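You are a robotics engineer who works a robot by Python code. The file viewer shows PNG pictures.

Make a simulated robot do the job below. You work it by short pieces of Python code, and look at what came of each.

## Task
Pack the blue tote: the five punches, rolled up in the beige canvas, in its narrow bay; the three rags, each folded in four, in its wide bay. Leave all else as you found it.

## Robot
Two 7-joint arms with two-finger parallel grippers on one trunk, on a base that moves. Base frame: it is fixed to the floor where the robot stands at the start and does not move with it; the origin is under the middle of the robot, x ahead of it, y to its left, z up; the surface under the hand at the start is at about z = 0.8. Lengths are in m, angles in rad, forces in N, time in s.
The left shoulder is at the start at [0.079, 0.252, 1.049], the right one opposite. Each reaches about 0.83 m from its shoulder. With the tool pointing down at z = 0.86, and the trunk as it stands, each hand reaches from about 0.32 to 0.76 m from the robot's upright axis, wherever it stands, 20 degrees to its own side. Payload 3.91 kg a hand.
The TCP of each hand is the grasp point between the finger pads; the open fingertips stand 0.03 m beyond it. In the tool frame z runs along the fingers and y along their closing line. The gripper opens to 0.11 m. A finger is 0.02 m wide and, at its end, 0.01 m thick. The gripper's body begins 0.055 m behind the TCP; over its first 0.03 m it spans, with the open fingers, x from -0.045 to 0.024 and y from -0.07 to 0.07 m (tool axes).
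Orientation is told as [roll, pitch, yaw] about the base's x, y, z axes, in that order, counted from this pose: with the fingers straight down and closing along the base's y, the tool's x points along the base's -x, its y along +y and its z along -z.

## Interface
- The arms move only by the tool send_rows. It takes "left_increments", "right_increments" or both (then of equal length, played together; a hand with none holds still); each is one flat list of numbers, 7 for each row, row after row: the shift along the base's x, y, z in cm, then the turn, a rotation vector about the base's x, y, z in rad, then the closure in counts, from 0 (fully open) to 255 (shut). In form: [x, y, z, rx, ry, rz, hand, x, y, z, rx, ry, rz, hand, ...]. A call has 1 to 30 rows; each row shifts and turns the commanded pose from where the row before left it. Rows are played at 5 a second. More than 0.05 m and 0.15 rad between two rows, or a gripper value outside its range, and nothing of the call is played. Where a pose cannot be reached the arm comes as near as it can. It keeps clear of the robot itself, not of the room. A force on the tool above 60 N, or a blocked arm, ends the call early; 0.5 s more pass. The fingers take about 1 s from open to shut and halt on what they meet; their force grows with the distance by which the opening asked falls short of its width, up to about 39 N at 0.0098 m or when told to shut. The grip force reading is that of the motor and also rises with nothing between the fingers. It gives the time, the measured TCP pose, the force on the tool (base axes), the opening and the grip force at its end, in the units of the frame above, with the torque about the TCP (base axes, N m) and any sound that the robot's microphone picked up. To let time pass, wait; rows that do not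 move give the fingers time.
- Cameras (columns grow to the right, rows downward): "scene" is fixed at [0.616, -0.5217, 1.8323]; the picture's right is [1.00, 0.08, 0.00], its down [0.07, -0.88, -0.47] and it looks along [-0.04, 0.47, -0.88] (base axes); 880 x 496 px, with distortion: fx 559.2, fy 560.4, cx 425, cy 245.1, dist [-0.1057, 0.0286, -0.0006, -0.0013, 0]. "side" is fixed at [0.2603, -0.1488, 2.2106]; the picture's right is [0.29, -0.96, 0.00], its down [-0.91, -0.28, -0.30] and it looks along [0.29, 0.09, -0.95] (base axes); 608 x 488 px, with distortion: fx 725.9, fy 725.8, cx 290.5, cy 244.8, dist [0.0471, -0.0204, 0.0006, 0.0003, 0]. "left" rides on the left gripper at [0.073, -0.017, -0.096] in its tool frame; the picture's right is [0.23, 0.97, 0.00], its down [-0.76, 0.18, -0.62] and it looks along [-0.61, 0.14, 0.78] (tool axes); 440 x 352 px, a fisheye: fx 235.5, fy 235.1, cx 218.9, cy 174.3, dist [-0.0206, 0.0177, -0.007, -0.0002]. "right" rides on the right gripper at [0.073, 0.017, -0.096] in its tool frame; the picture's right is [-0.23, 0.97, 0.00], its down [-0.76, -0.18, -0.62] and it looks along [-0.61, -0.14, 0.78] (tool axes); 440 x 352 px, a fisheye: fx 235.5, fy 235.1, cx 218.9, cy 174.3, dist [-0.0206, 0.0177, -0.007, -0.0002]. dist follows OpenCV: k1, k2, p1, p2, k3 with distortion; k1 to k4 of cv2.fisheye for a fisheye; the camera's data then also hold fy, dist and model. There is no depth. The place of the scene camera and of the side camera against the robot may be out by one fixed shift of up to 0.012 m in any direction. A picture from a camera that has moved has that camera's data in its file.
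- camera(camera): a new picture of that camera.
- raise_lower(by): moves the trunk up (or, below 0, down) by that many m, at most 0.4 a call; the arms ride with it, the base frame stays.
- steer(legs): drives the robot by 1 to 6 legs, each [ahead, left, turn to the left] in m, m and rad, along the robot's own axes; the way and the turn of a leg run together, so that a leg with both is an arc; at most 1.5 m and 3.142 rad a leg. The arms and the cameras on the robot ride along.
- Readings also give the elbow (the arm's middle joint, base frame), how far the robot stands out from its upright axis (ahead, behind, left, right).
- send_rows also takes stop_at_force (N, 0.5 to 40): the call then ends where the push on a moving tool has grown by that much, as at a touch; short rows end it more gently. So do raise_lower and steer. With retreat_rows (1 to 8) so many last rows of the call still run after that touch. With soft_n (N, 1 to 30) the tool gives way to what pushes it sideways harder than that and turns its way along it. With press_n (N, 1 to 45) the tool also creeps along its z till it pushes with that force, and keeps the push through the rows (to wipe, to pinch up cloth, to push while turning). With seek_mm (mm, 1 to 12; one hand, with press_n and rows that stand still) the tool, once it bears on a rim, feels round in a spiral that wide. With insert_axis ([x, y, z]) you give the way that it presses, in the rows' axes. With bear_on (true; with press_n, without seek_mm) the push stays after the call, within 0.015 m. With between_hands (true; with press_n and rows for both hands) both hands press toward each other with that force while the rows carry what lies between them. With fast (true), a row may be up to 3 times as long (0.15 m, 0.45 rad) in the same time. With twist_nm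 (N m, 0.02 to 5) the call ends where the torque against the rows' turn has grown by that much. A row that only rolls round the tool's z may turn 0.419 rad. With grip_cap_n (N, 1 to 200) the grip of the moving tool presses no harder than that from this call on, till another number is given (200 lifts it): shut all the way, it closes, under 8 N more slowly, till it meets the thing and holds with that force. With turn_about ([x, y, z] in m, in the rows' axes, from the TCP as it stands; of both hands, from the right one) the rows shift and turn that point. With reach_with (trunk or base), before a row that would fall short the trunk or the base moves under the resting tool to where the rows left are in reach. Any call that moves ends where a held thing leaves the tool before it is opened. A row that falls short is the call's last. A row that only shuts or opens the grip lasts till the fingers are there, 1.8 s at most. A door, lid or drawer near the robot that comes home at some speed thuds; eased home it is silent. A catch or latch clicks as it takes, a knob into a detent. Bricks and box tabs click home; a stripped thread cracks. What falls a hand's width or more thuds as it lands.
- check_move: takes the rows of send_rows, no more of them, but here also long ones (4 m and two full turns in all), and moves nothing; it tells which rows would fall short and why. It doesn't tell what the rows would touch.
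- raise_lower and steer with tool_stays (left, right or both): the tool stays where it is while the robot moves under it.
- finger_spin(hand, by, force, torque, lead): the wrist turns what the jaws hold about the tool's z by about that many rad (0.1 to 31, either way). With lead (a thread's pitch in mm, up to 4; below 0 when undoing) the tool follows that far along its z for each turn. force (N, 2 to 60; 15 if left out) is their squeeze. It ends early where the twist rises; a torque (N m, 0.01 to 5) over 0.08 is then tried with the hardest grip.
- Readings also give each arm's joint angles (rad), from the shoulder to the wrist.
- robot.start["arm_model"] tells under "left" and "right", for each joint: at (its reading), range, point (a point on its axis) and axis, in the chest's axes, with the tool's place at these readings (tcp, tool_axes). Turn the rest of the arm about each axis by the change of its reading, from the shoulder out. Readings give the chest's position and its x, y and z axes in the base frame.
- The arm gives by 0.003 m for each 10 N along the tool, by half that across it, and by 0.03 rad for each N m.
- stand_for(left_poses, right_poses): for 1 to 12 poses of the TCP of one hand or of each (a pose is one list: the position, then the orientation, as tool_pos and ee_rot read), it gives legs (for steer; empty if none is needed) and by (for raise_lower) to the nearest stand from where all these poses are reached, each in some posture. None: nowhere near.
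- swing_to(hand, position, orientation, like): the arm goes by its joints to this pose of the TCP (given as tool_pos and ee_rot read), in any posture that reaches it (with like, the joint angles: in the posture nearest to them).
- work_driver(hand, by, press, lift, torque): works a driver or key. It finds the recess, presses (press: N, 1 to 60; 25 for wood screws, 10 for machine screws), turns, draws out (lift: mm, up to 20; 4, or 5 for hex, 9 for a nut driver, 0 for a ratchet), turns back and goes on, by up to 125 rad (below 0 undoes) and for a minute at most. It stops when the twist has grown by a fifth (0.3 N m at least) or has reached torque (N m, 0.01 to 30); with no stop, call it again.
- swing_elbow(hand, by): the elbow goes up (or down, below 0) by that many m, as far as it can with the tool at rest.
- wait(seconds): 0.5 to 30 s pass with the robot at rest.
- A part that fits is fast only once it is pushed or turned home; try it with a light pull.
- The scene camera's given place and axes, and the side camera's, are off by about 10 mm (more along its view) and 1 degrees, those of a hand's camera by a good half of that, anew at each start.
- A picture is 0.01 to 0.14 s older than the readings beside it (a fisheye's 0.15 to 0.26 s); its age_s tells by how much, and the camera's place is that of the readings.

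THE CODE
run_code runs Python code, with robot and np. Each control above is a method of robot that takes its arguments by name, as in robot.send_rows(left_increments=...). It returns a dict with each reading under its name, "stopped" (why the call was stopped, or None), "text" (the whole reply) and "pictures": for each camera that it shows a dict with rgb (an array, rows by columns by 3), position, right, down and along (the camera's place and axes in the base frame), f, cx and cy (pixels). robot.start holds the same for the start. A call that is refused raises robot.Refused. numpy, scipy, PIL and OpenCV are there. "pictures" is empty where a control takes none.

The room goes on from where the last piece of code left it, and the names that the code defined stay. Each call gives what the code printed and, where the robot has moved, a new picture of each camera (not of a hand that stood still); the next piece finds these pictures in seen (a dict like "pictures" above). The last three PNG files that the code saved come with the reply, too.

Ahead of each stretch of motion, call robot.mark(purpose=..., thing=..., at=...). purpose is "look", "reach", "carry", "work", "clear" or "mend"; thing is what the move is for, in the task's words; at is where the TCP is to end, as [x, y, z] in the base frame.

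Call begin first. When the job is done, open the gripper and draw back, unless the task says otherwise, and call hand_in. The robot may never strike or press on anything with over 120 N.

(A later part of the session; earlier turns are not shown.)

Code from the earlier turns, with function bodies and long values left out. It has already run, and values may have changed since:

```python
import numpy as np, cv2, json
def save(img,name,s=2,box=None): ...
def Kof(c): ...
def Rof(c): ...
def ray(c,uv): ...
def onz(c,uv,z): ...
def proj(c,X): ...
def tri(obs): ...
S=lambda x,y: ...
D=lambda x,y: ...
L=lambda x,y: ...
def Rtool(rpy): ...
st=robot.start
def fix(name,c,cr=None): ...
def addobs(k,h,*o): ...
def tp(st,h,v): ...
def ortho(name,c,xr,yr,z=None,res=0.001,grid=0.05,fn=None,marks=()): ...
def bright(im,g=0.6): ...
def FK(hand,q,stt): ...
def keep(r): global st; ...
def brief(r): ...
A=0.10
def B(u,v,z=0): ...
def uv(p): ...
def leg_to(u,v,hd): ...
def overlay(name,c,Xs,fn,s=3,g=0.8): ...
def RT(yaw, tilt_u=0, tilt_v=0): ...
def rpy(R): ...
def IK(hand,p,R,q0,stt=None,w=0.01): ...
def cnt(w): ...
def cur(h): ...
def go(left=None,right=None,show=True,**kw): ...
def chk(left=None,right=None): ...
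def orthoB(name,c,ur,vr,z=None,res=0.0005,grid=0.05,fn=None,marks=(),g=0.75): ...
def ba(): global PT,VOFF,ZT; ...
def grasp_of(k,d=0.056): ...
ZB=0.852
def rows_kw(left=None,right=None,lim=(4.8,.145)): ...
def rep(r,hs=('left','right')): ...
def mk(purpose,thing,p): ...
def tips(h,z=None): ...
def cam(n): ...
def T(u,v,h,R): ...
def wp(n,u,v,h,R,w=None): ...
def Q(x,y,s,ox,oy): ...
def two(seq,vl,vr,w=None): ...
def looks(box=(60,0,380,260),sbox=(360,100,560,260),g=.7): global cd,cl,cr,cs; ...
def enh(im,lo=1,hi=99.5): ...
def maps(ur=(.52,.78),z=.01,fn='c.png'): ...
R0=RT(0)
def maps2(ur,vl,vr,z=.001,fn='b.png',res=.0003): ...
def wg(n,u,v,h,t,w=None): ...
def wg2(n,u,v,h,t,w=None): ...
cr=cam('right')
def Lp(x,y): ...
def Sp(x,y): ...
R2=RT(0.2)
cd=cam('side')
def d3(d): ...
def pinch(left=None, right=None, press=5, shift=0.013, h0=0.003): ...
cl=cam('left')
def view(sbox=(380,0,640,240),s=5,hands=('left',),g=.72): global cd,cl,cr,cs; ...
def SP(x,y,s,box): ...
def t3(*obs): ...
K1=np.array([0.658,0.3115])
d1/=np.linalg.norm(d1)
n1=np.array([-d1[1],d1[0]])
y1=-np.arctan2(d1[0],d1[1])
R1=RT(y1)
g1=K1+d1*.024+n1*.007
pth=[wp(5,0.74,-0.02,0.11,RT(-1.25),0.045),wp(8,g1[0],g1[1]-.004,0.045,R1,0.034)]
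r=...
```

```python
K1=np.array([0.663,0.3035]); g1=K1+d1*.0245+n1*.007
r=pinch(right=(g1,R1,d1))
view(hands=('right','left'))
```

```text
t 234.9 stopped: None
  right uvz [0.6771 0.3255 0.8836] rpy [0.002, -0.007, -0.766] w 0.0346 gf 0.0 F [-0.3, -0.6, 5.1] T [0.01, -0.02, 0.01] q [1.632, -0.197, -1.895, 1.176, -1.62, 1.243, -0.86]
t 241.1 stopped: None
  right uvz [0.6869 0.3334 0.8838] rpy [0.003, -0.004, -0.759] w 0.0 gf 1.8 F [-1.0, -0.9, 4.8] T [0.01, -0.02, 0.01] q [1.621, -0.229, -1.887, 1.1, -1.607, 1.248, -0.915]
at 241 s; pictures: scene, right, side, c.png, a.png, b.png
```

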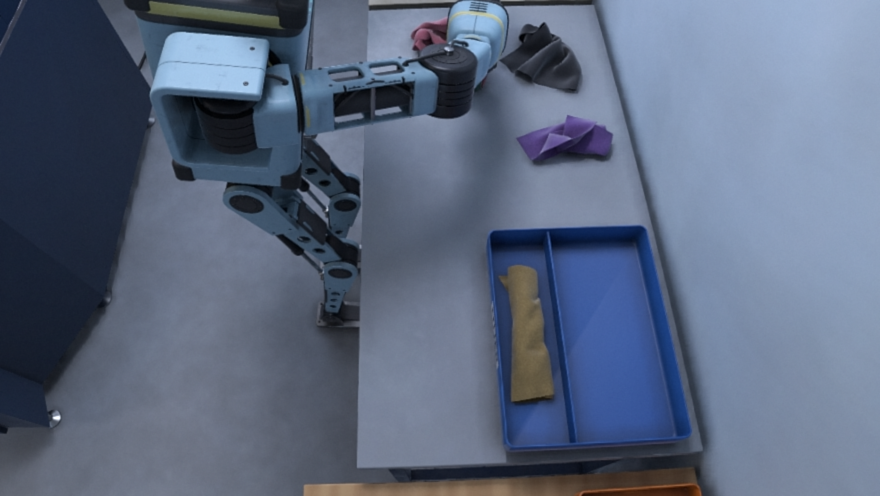

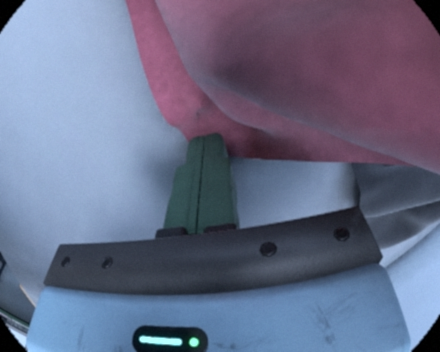

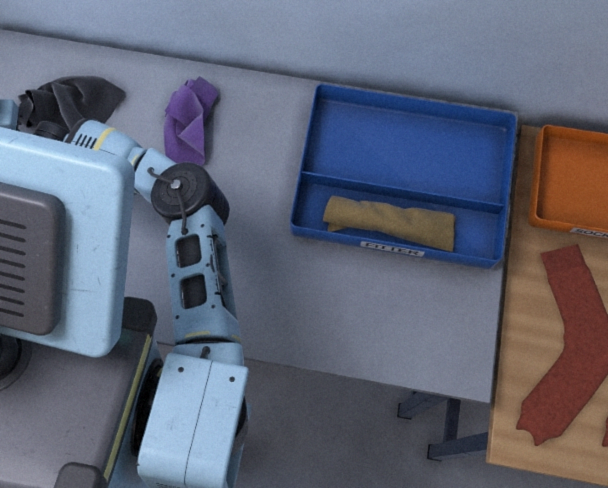

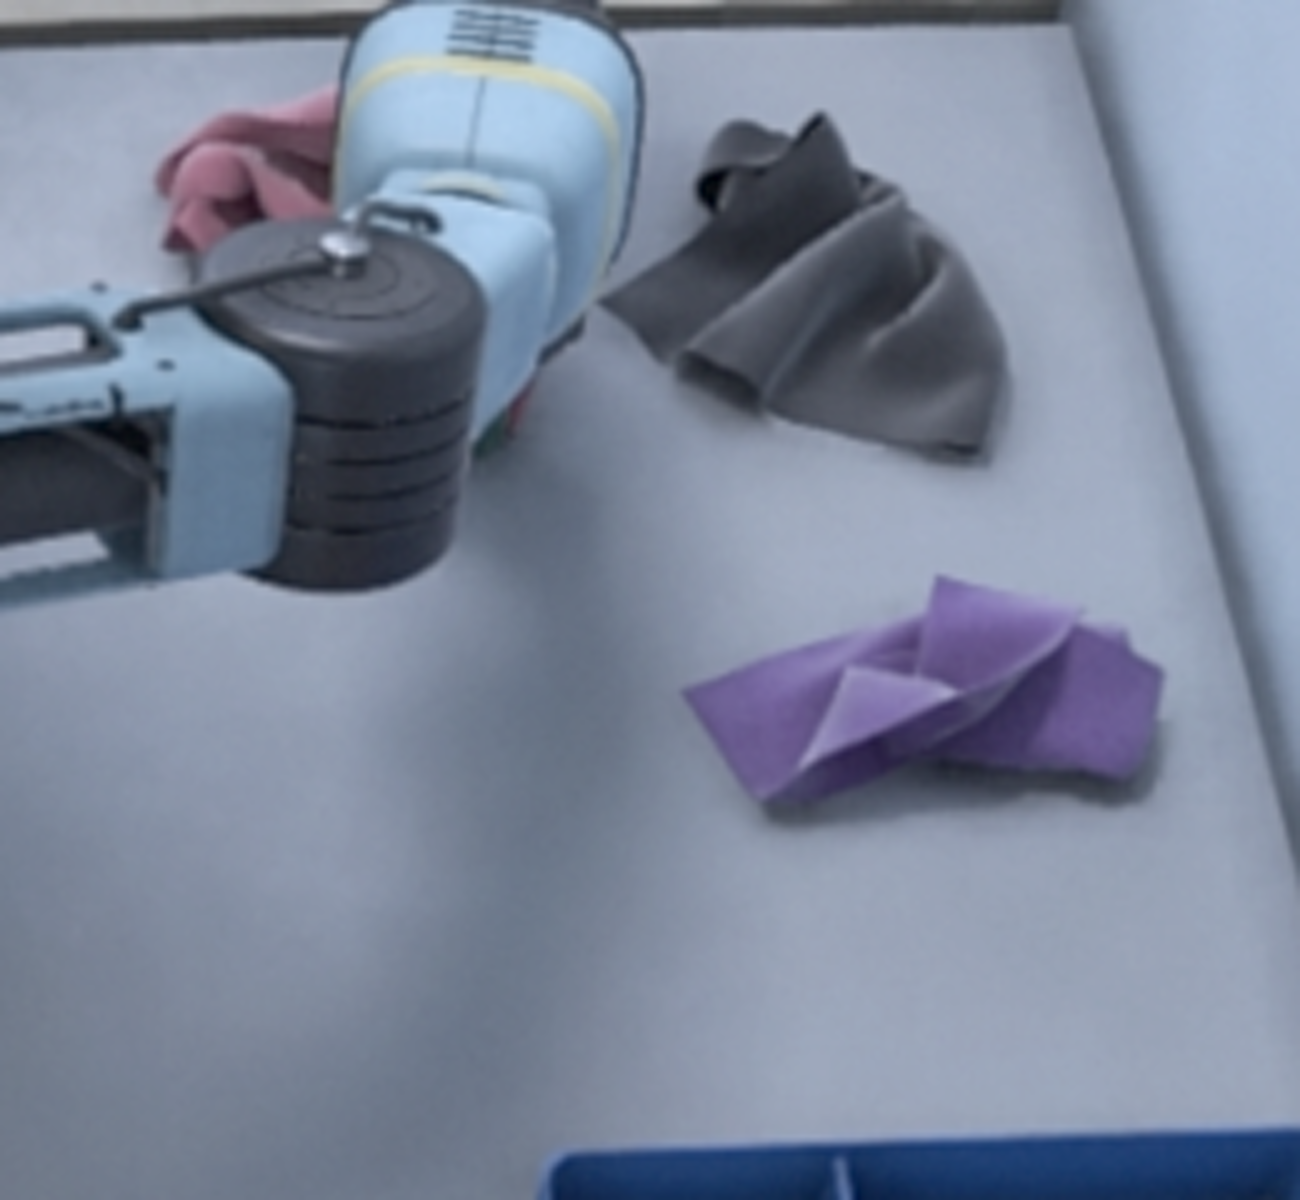

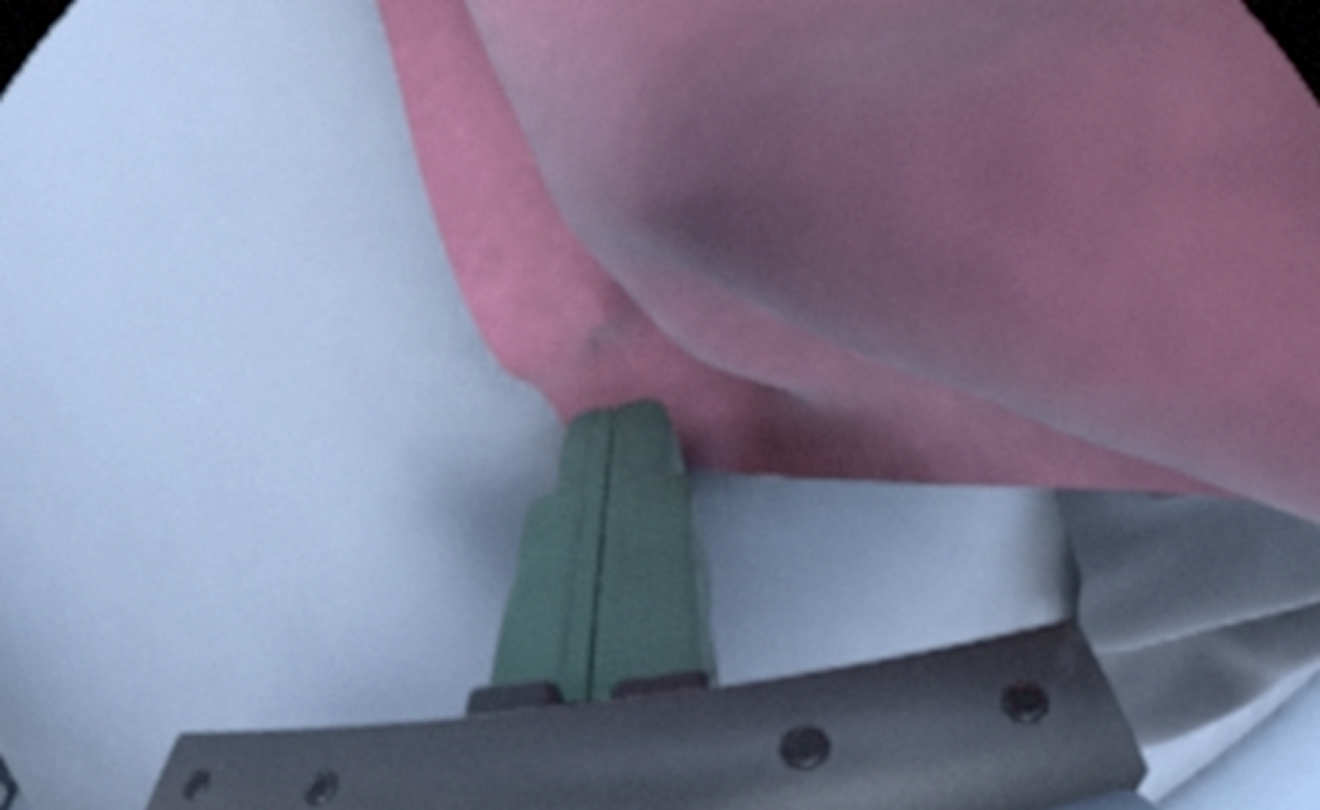

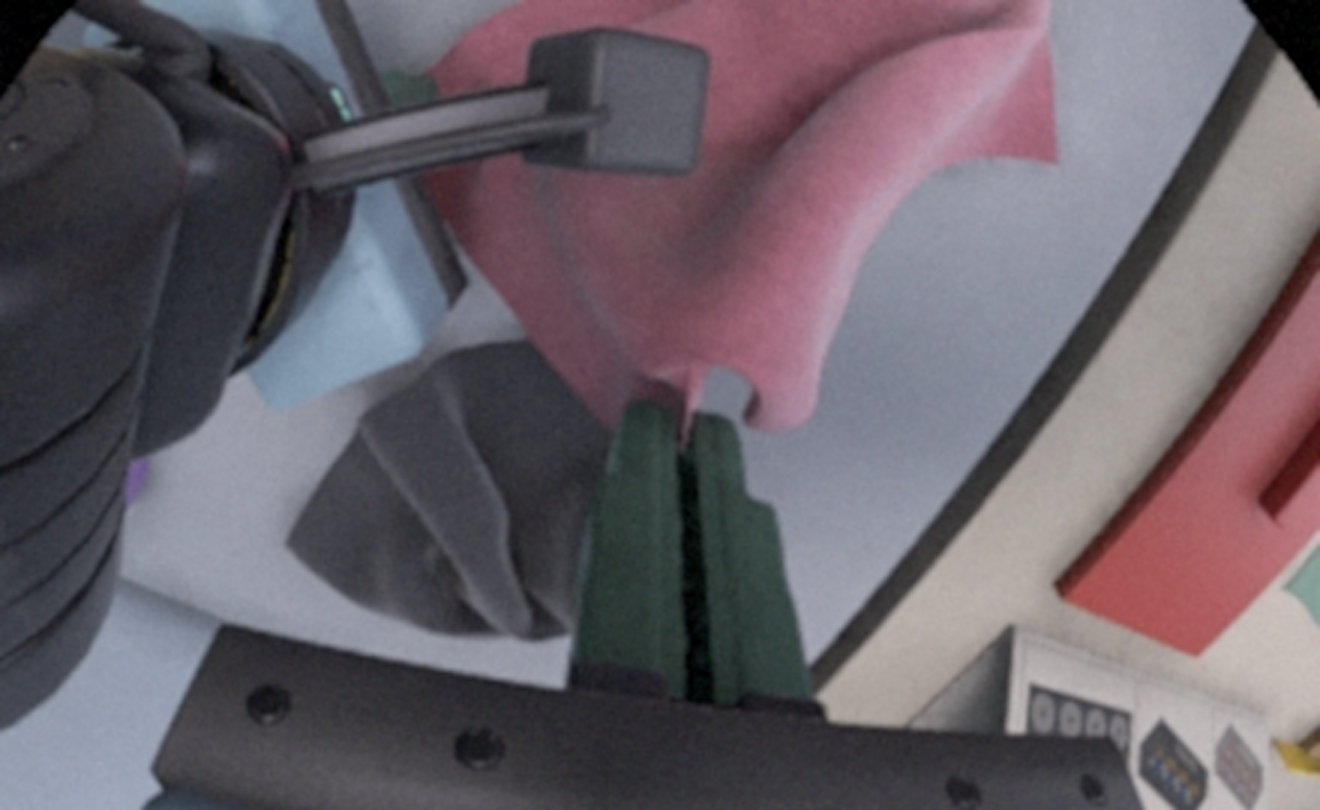

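```python
mk('mend','the pink rag',T(g1[0]+.004,g1[1]+.002,0.003,R1))
r=go(right=[wp(1,0.687,0.333,0.012,R1,0.0),wp(3,0.682,0.328,0.030,R1,0.05)])
view(hands=('right',))
orthoB('right',cr,(0.58,0.76),(0.25,0.45),z=ZB,res=0.0002,grid=0.02,fn='b.png');
```

```text
t 242.5 stopped: None
  right uvz [0.6826 0.328  0.9096] rpy [0.0, 0.0, -0.766] w 0.0499 gf 0.1 F [0.1, -0.2, -0.1] T [0.03, 0.02, 0.01] q [1.672, -0.19, -1.861, 1.189, -1.59, 1.279, -0.869]
at 242 s; pictures: scene, right, side, c.png, a.png, b.png
```

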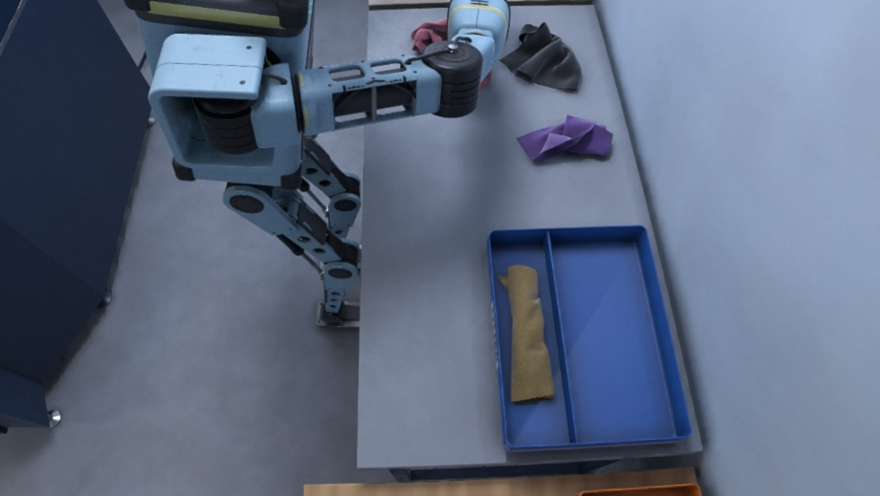

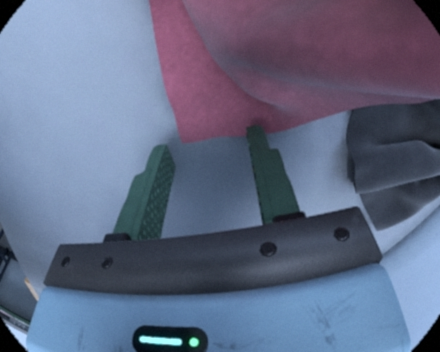

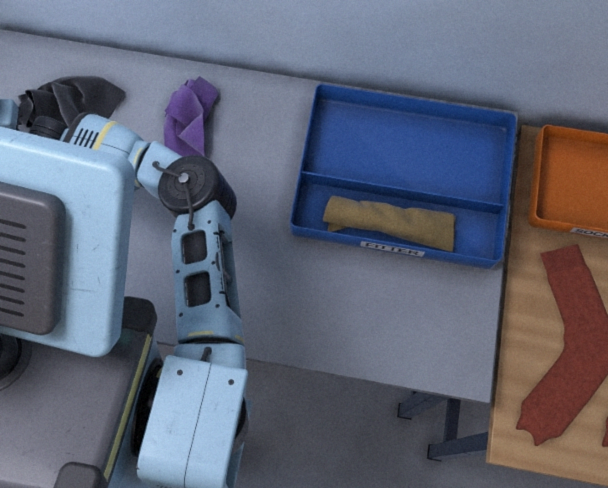

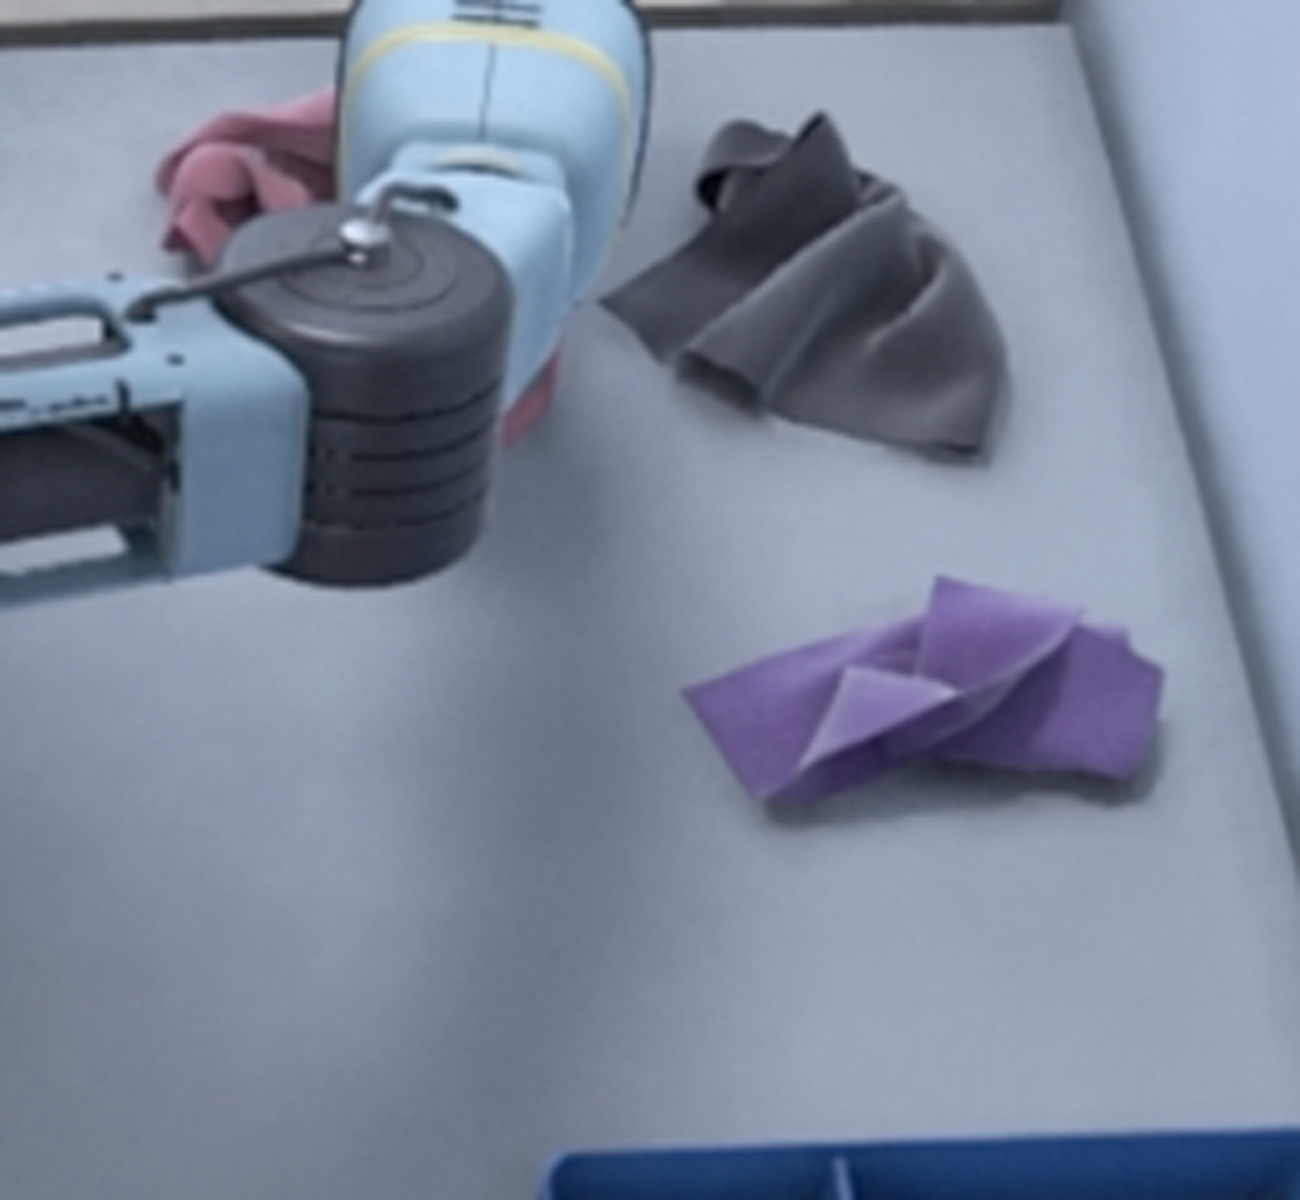

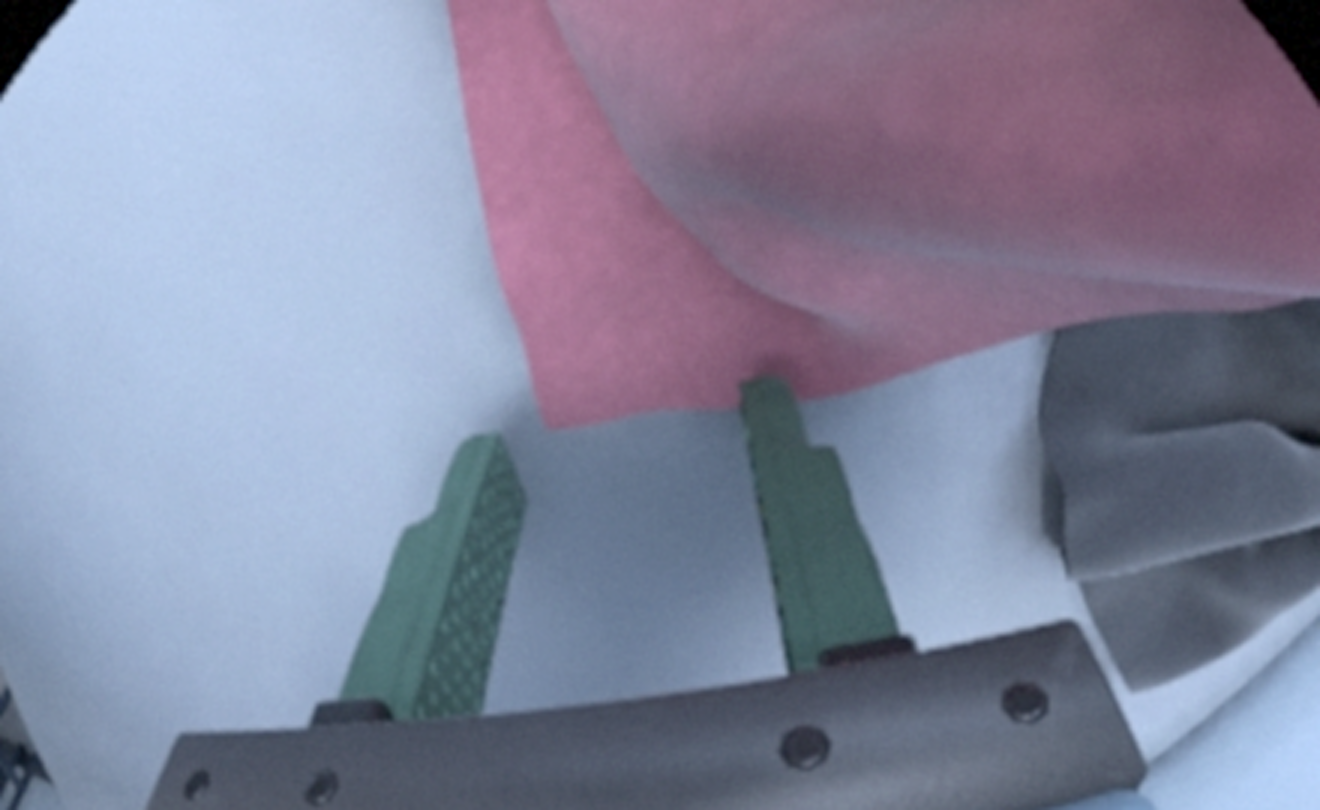

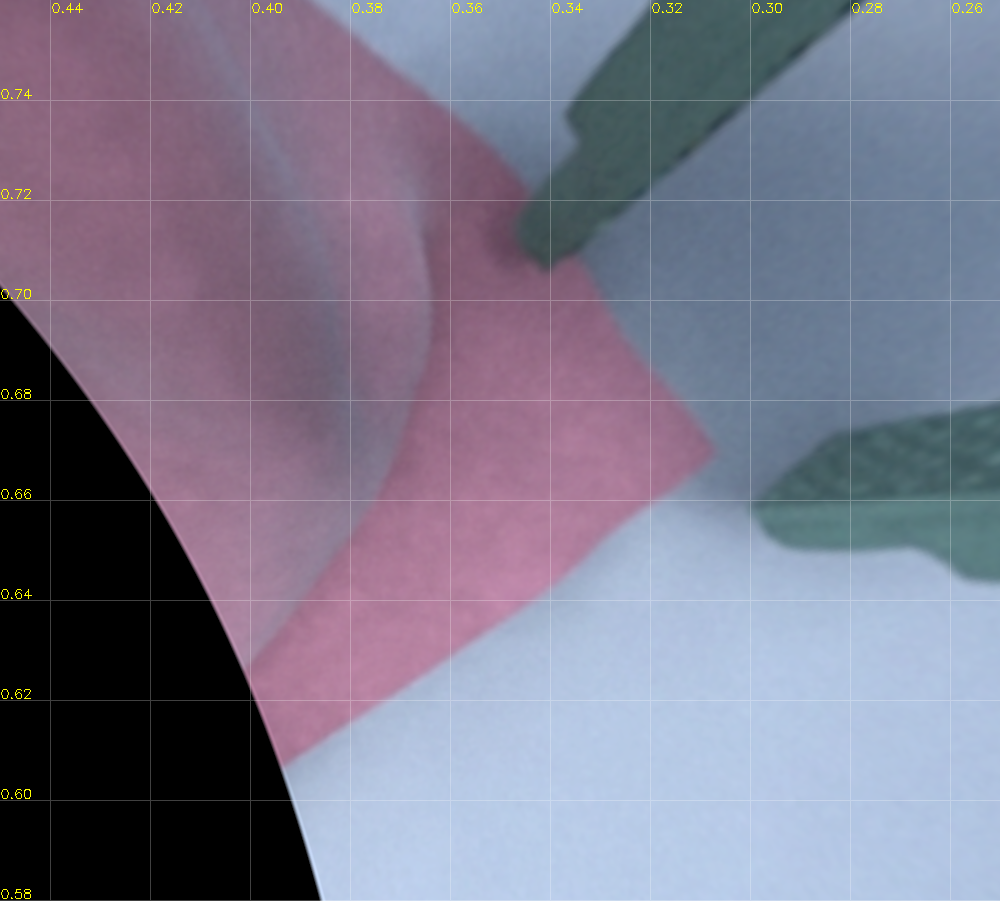

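```python
K1=np.array([0.670,0.307]); g1=K1+d1*.031+n1*.005
chk(right=[wp(3,g1[0],g1[1],.002,R1),wp(4,*(g1+.008*d1),.002,R1)])
r=pinch(right=(g1,R1,d1),press=8,shift=0.008,h0=0.002)
view(hands=('right',))
```

```text
every row is in reach
t 244.4 stopped: None
  right uvz [0.6895 0.3309 0.8836] rpy [0.002, 0.0, -0.766] w 0.0499 gf 0.1 F [-0.7, -2.0, 9.9] T [0.06, -0.02, 0.02] q [1.618, -0.223, -1.883, 1.094, -1.606, 1.25, -0.92]
t 250.6 stopped: None
  right uvz [0.6966 0.3374 0.8837] rpy [0.002, 0.0, -0.763] w 0.0029 gf 10.0 F [-0.6, 0.6, 8.3] T [0.11, 0.0, 0.03] q [1.611, -0.253, -1.878, 1.03, -1.599, 1.255, -0.96]
at 251 s; pictures: scene, right, side, c.png, a.png
```

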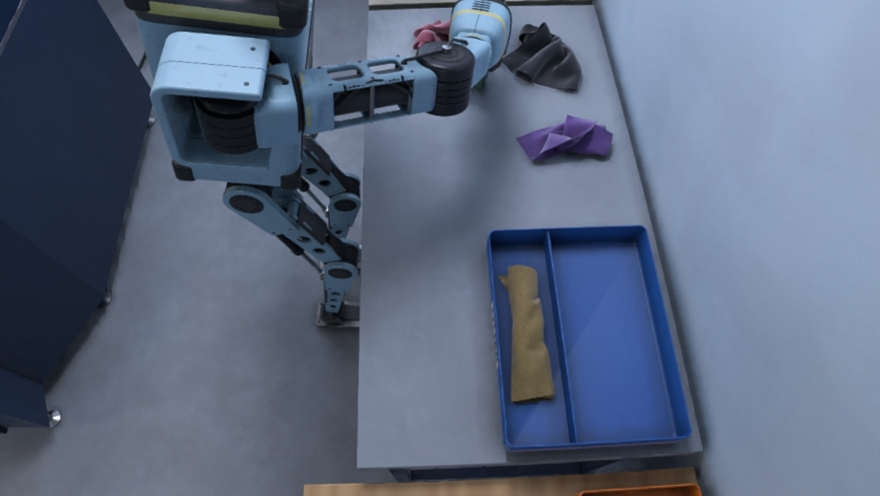

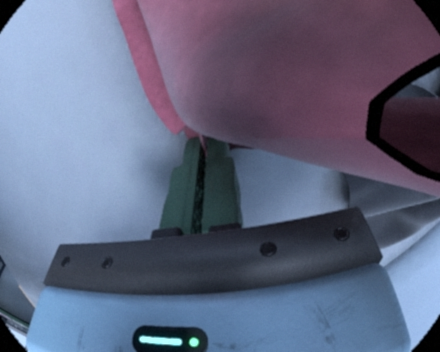

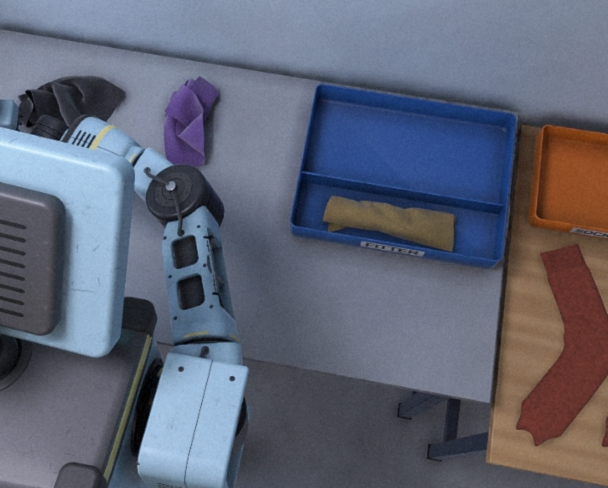

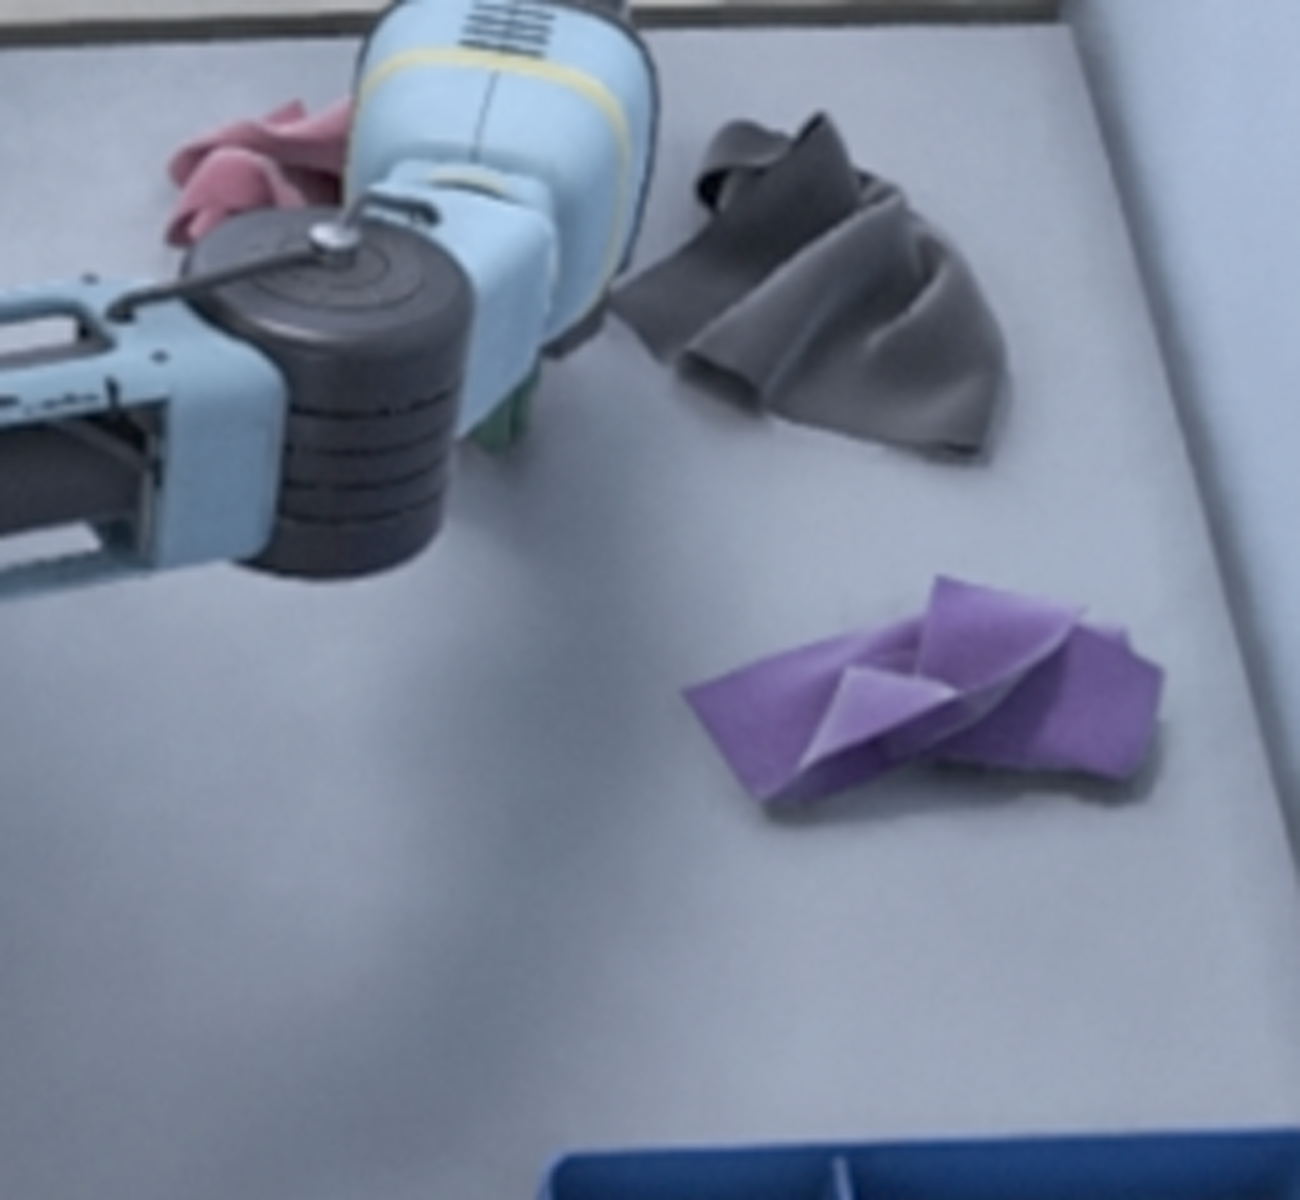

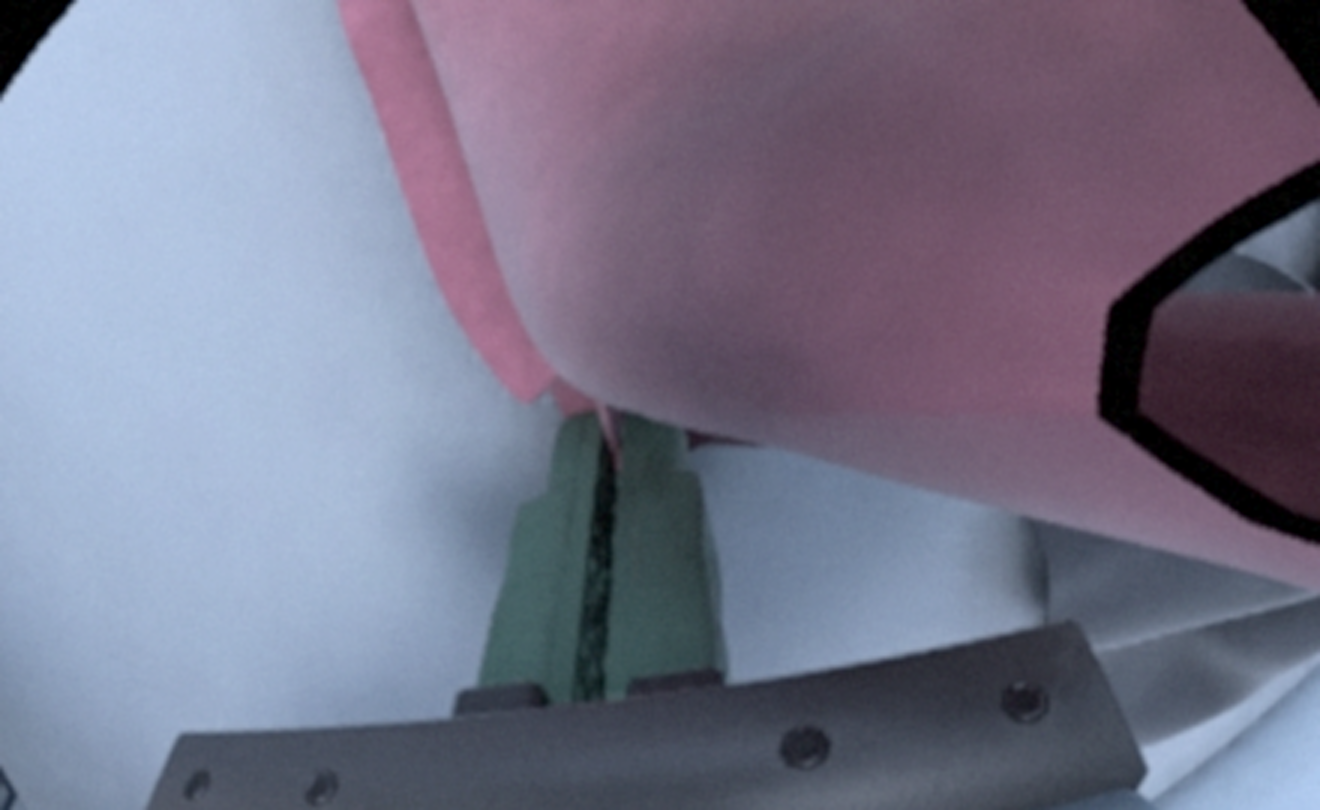

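```python
DV=0.007  # left arm reads this much more in v
def tipuv(h):
    p,R=cur(h); q=uv(p+0.03*R[:,2]); return np.array([q[0],q[1],q[2]-ZB])
def pair(seq,L,yl,yr):
    """seq: (n, centre(u,v,h), direction of the edge right->left, frac of yaw change)"""
    l=[];r_=[]
    for n,c,d,f in seq:
        c=np.array(c,float);d=np.array(d,float);d/=np.linalg.norm(d)
        a=c+d*L/2+[0,DV,0];b=c-d*L/2
        l.append(wp(n,*a,RT(yl[0]+(yl[1]-yl[0])*f)));r_.append(wp(n,*b,RT(yr[0]+(yr[1]-yr[0])*f)))
    return l,r_
a,b=tipuv('left')-[0,DV,0],tipuv('right'); print(a,b,np.linalg.norm(a-b))
l,r_=pair([(3,(0.695,0.375,0.115),(0.03,0.8,0.6),.25),(4,(0.685,0.31,0.22),(0,0.95,0.28),.65),(5,(0.68,0.19,0.32),(0,1,0),1)],0.172,(0.2,0),(y1,0))
chk(l,r_)
mk('work','the pink rag',r_[-1][1])
r=go(l,r_)
view(hands=('left','right'),sbox=(330,0,640,260),s=4)
```

```text
[0.7042 0.444  0.138 ] [0.6966 0.3375 0.0017] 0.17318102264412444
every row is in reach
t 254.2 stopped: None
  left uvz [0.6804 0.2821 1.2022] rpy [0.002, 0.002, 0.101] w 0.0023 gf 39.0 F [-0.1, 0.3, -0.5] T [-0.04, -0.01, 0.04] q [2.302, 0.428, -1.74, 1.74, -1.108, 1.55, -1.878]
  right uvz [0.6789 0.1021 1.1986] rpy [-0.005, -0.005, 0.099] w 0.0029 gf 9.3 F [-0.2, 0.1, 0.1] T [0.0, -0.02, 0.0] q [2.129, 0.506, -1.529, 1.796, -1.244, 1.705, -1.82]
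at 255 s; pictures: scene, right, left, side, c.png, a.png, b.png
```

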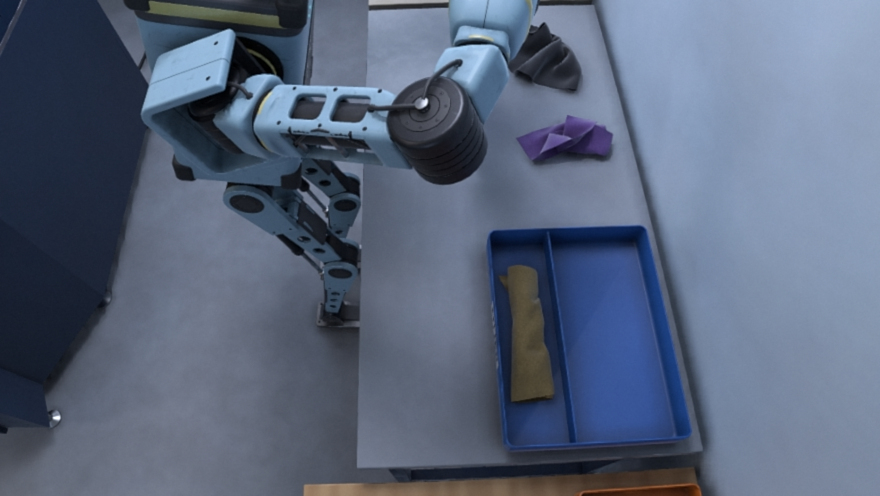

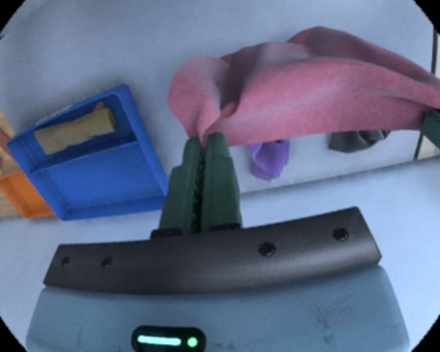

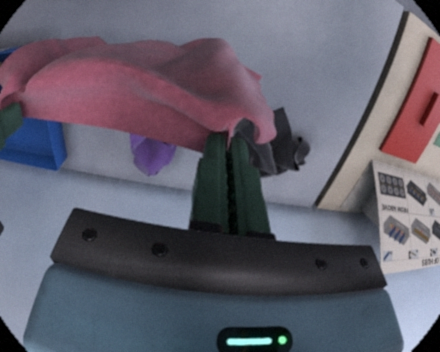

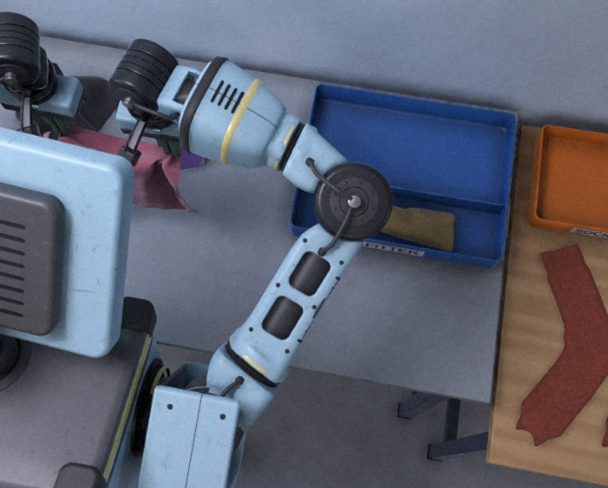

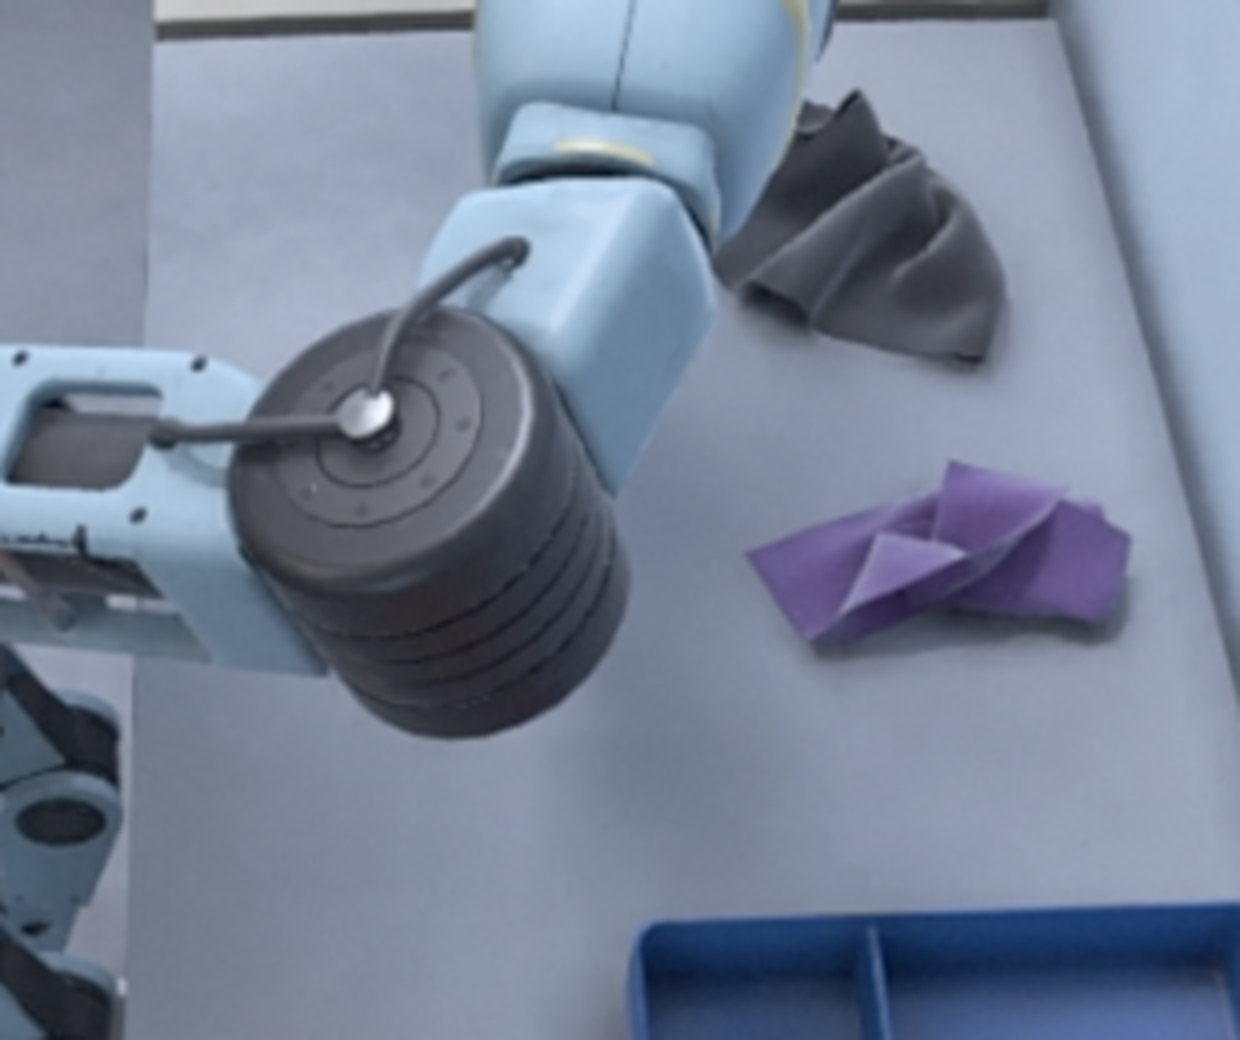

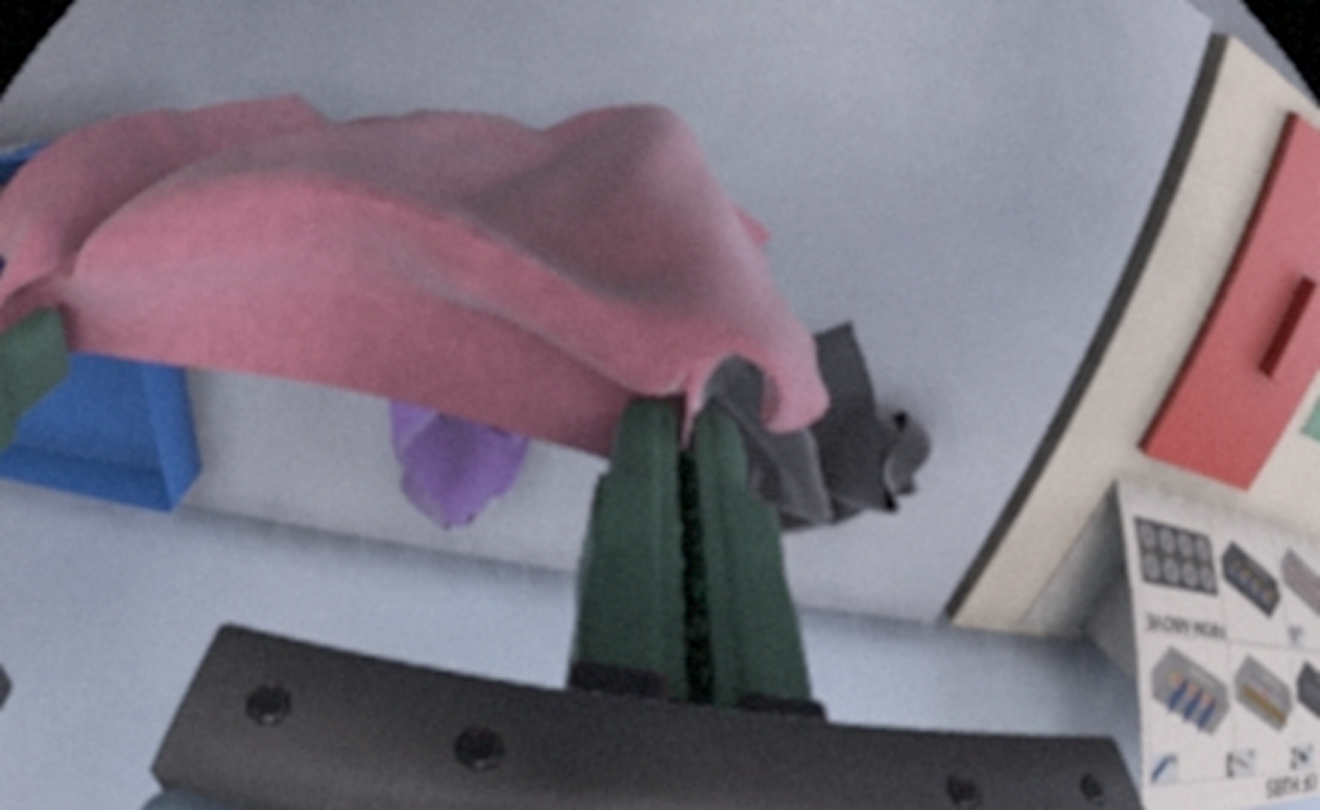

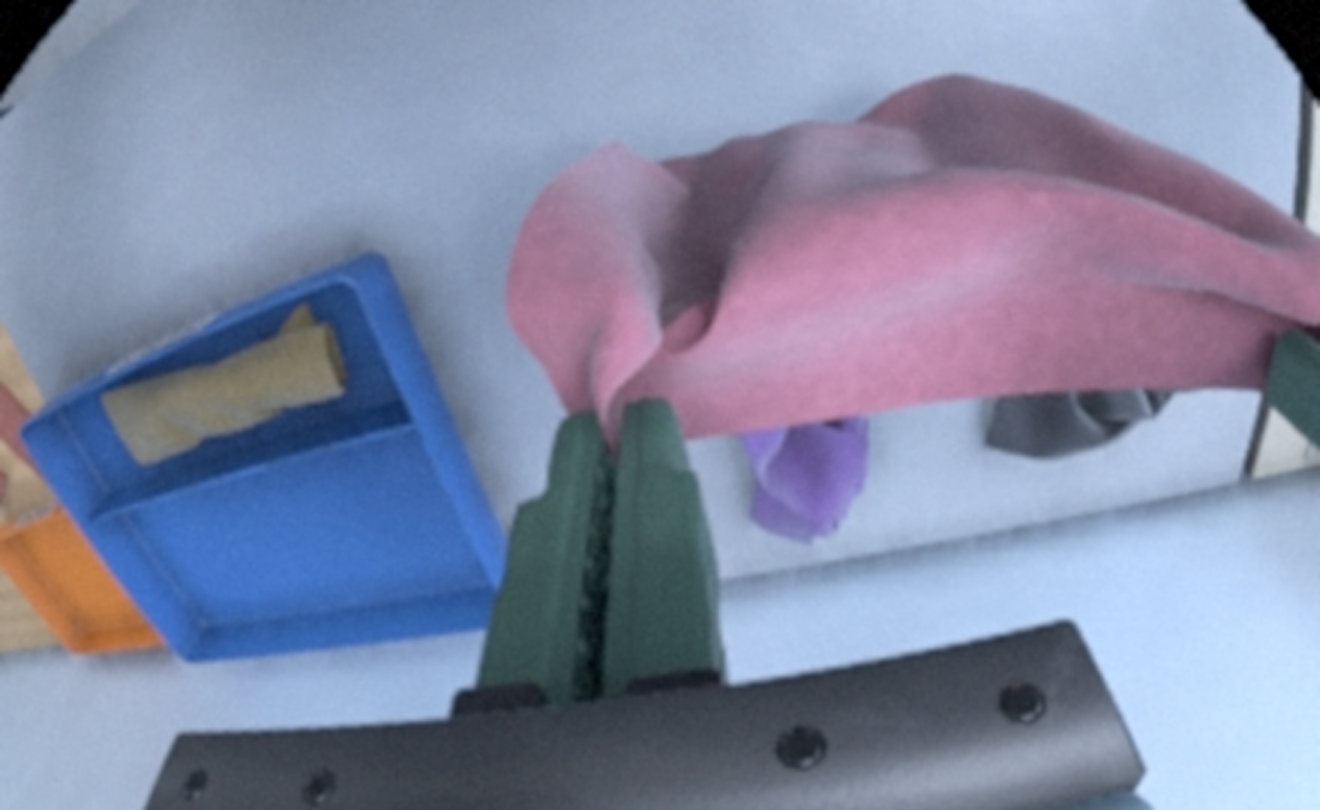

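```python
save(bright(cd['rgb'],.7),'a.png',7,box=(40,90,240,240))
print(t3(('left',cl,SP(295,95,3,(0,0))),('right',cr,SP(618,143,3,(0,0)))))
print(t3(('side',cd,np.array([197,211.])),('right',cr,SP(618,143,3,(0,0)))))
print(t3(('left',cl,SP(650,105,3,(0,0))),('right',cr,SP(955,75,3,(0,0)))))
for z in (0.88,0.90,0.92): print(z,uv(onz(fix('left',cl),SP(768,238,3,(0,0)),z)))
```

```text
(array([0.6404, 0.0985, 0.978 ]), np.float64(0.2))
(array([0.647 , 0.0933, 0.9694]), np.float64(4.8))
(array([0.6314, 0.2644, 0.948 ]), np.float64(0.7))
0.88 [0.6993 0.3516 0.88  ]
0.9 [0.6947 0.3473 0.9   ]
0.92 [0.6902 0.343  0.92  ]
at 255 s; pictures: a.png
```

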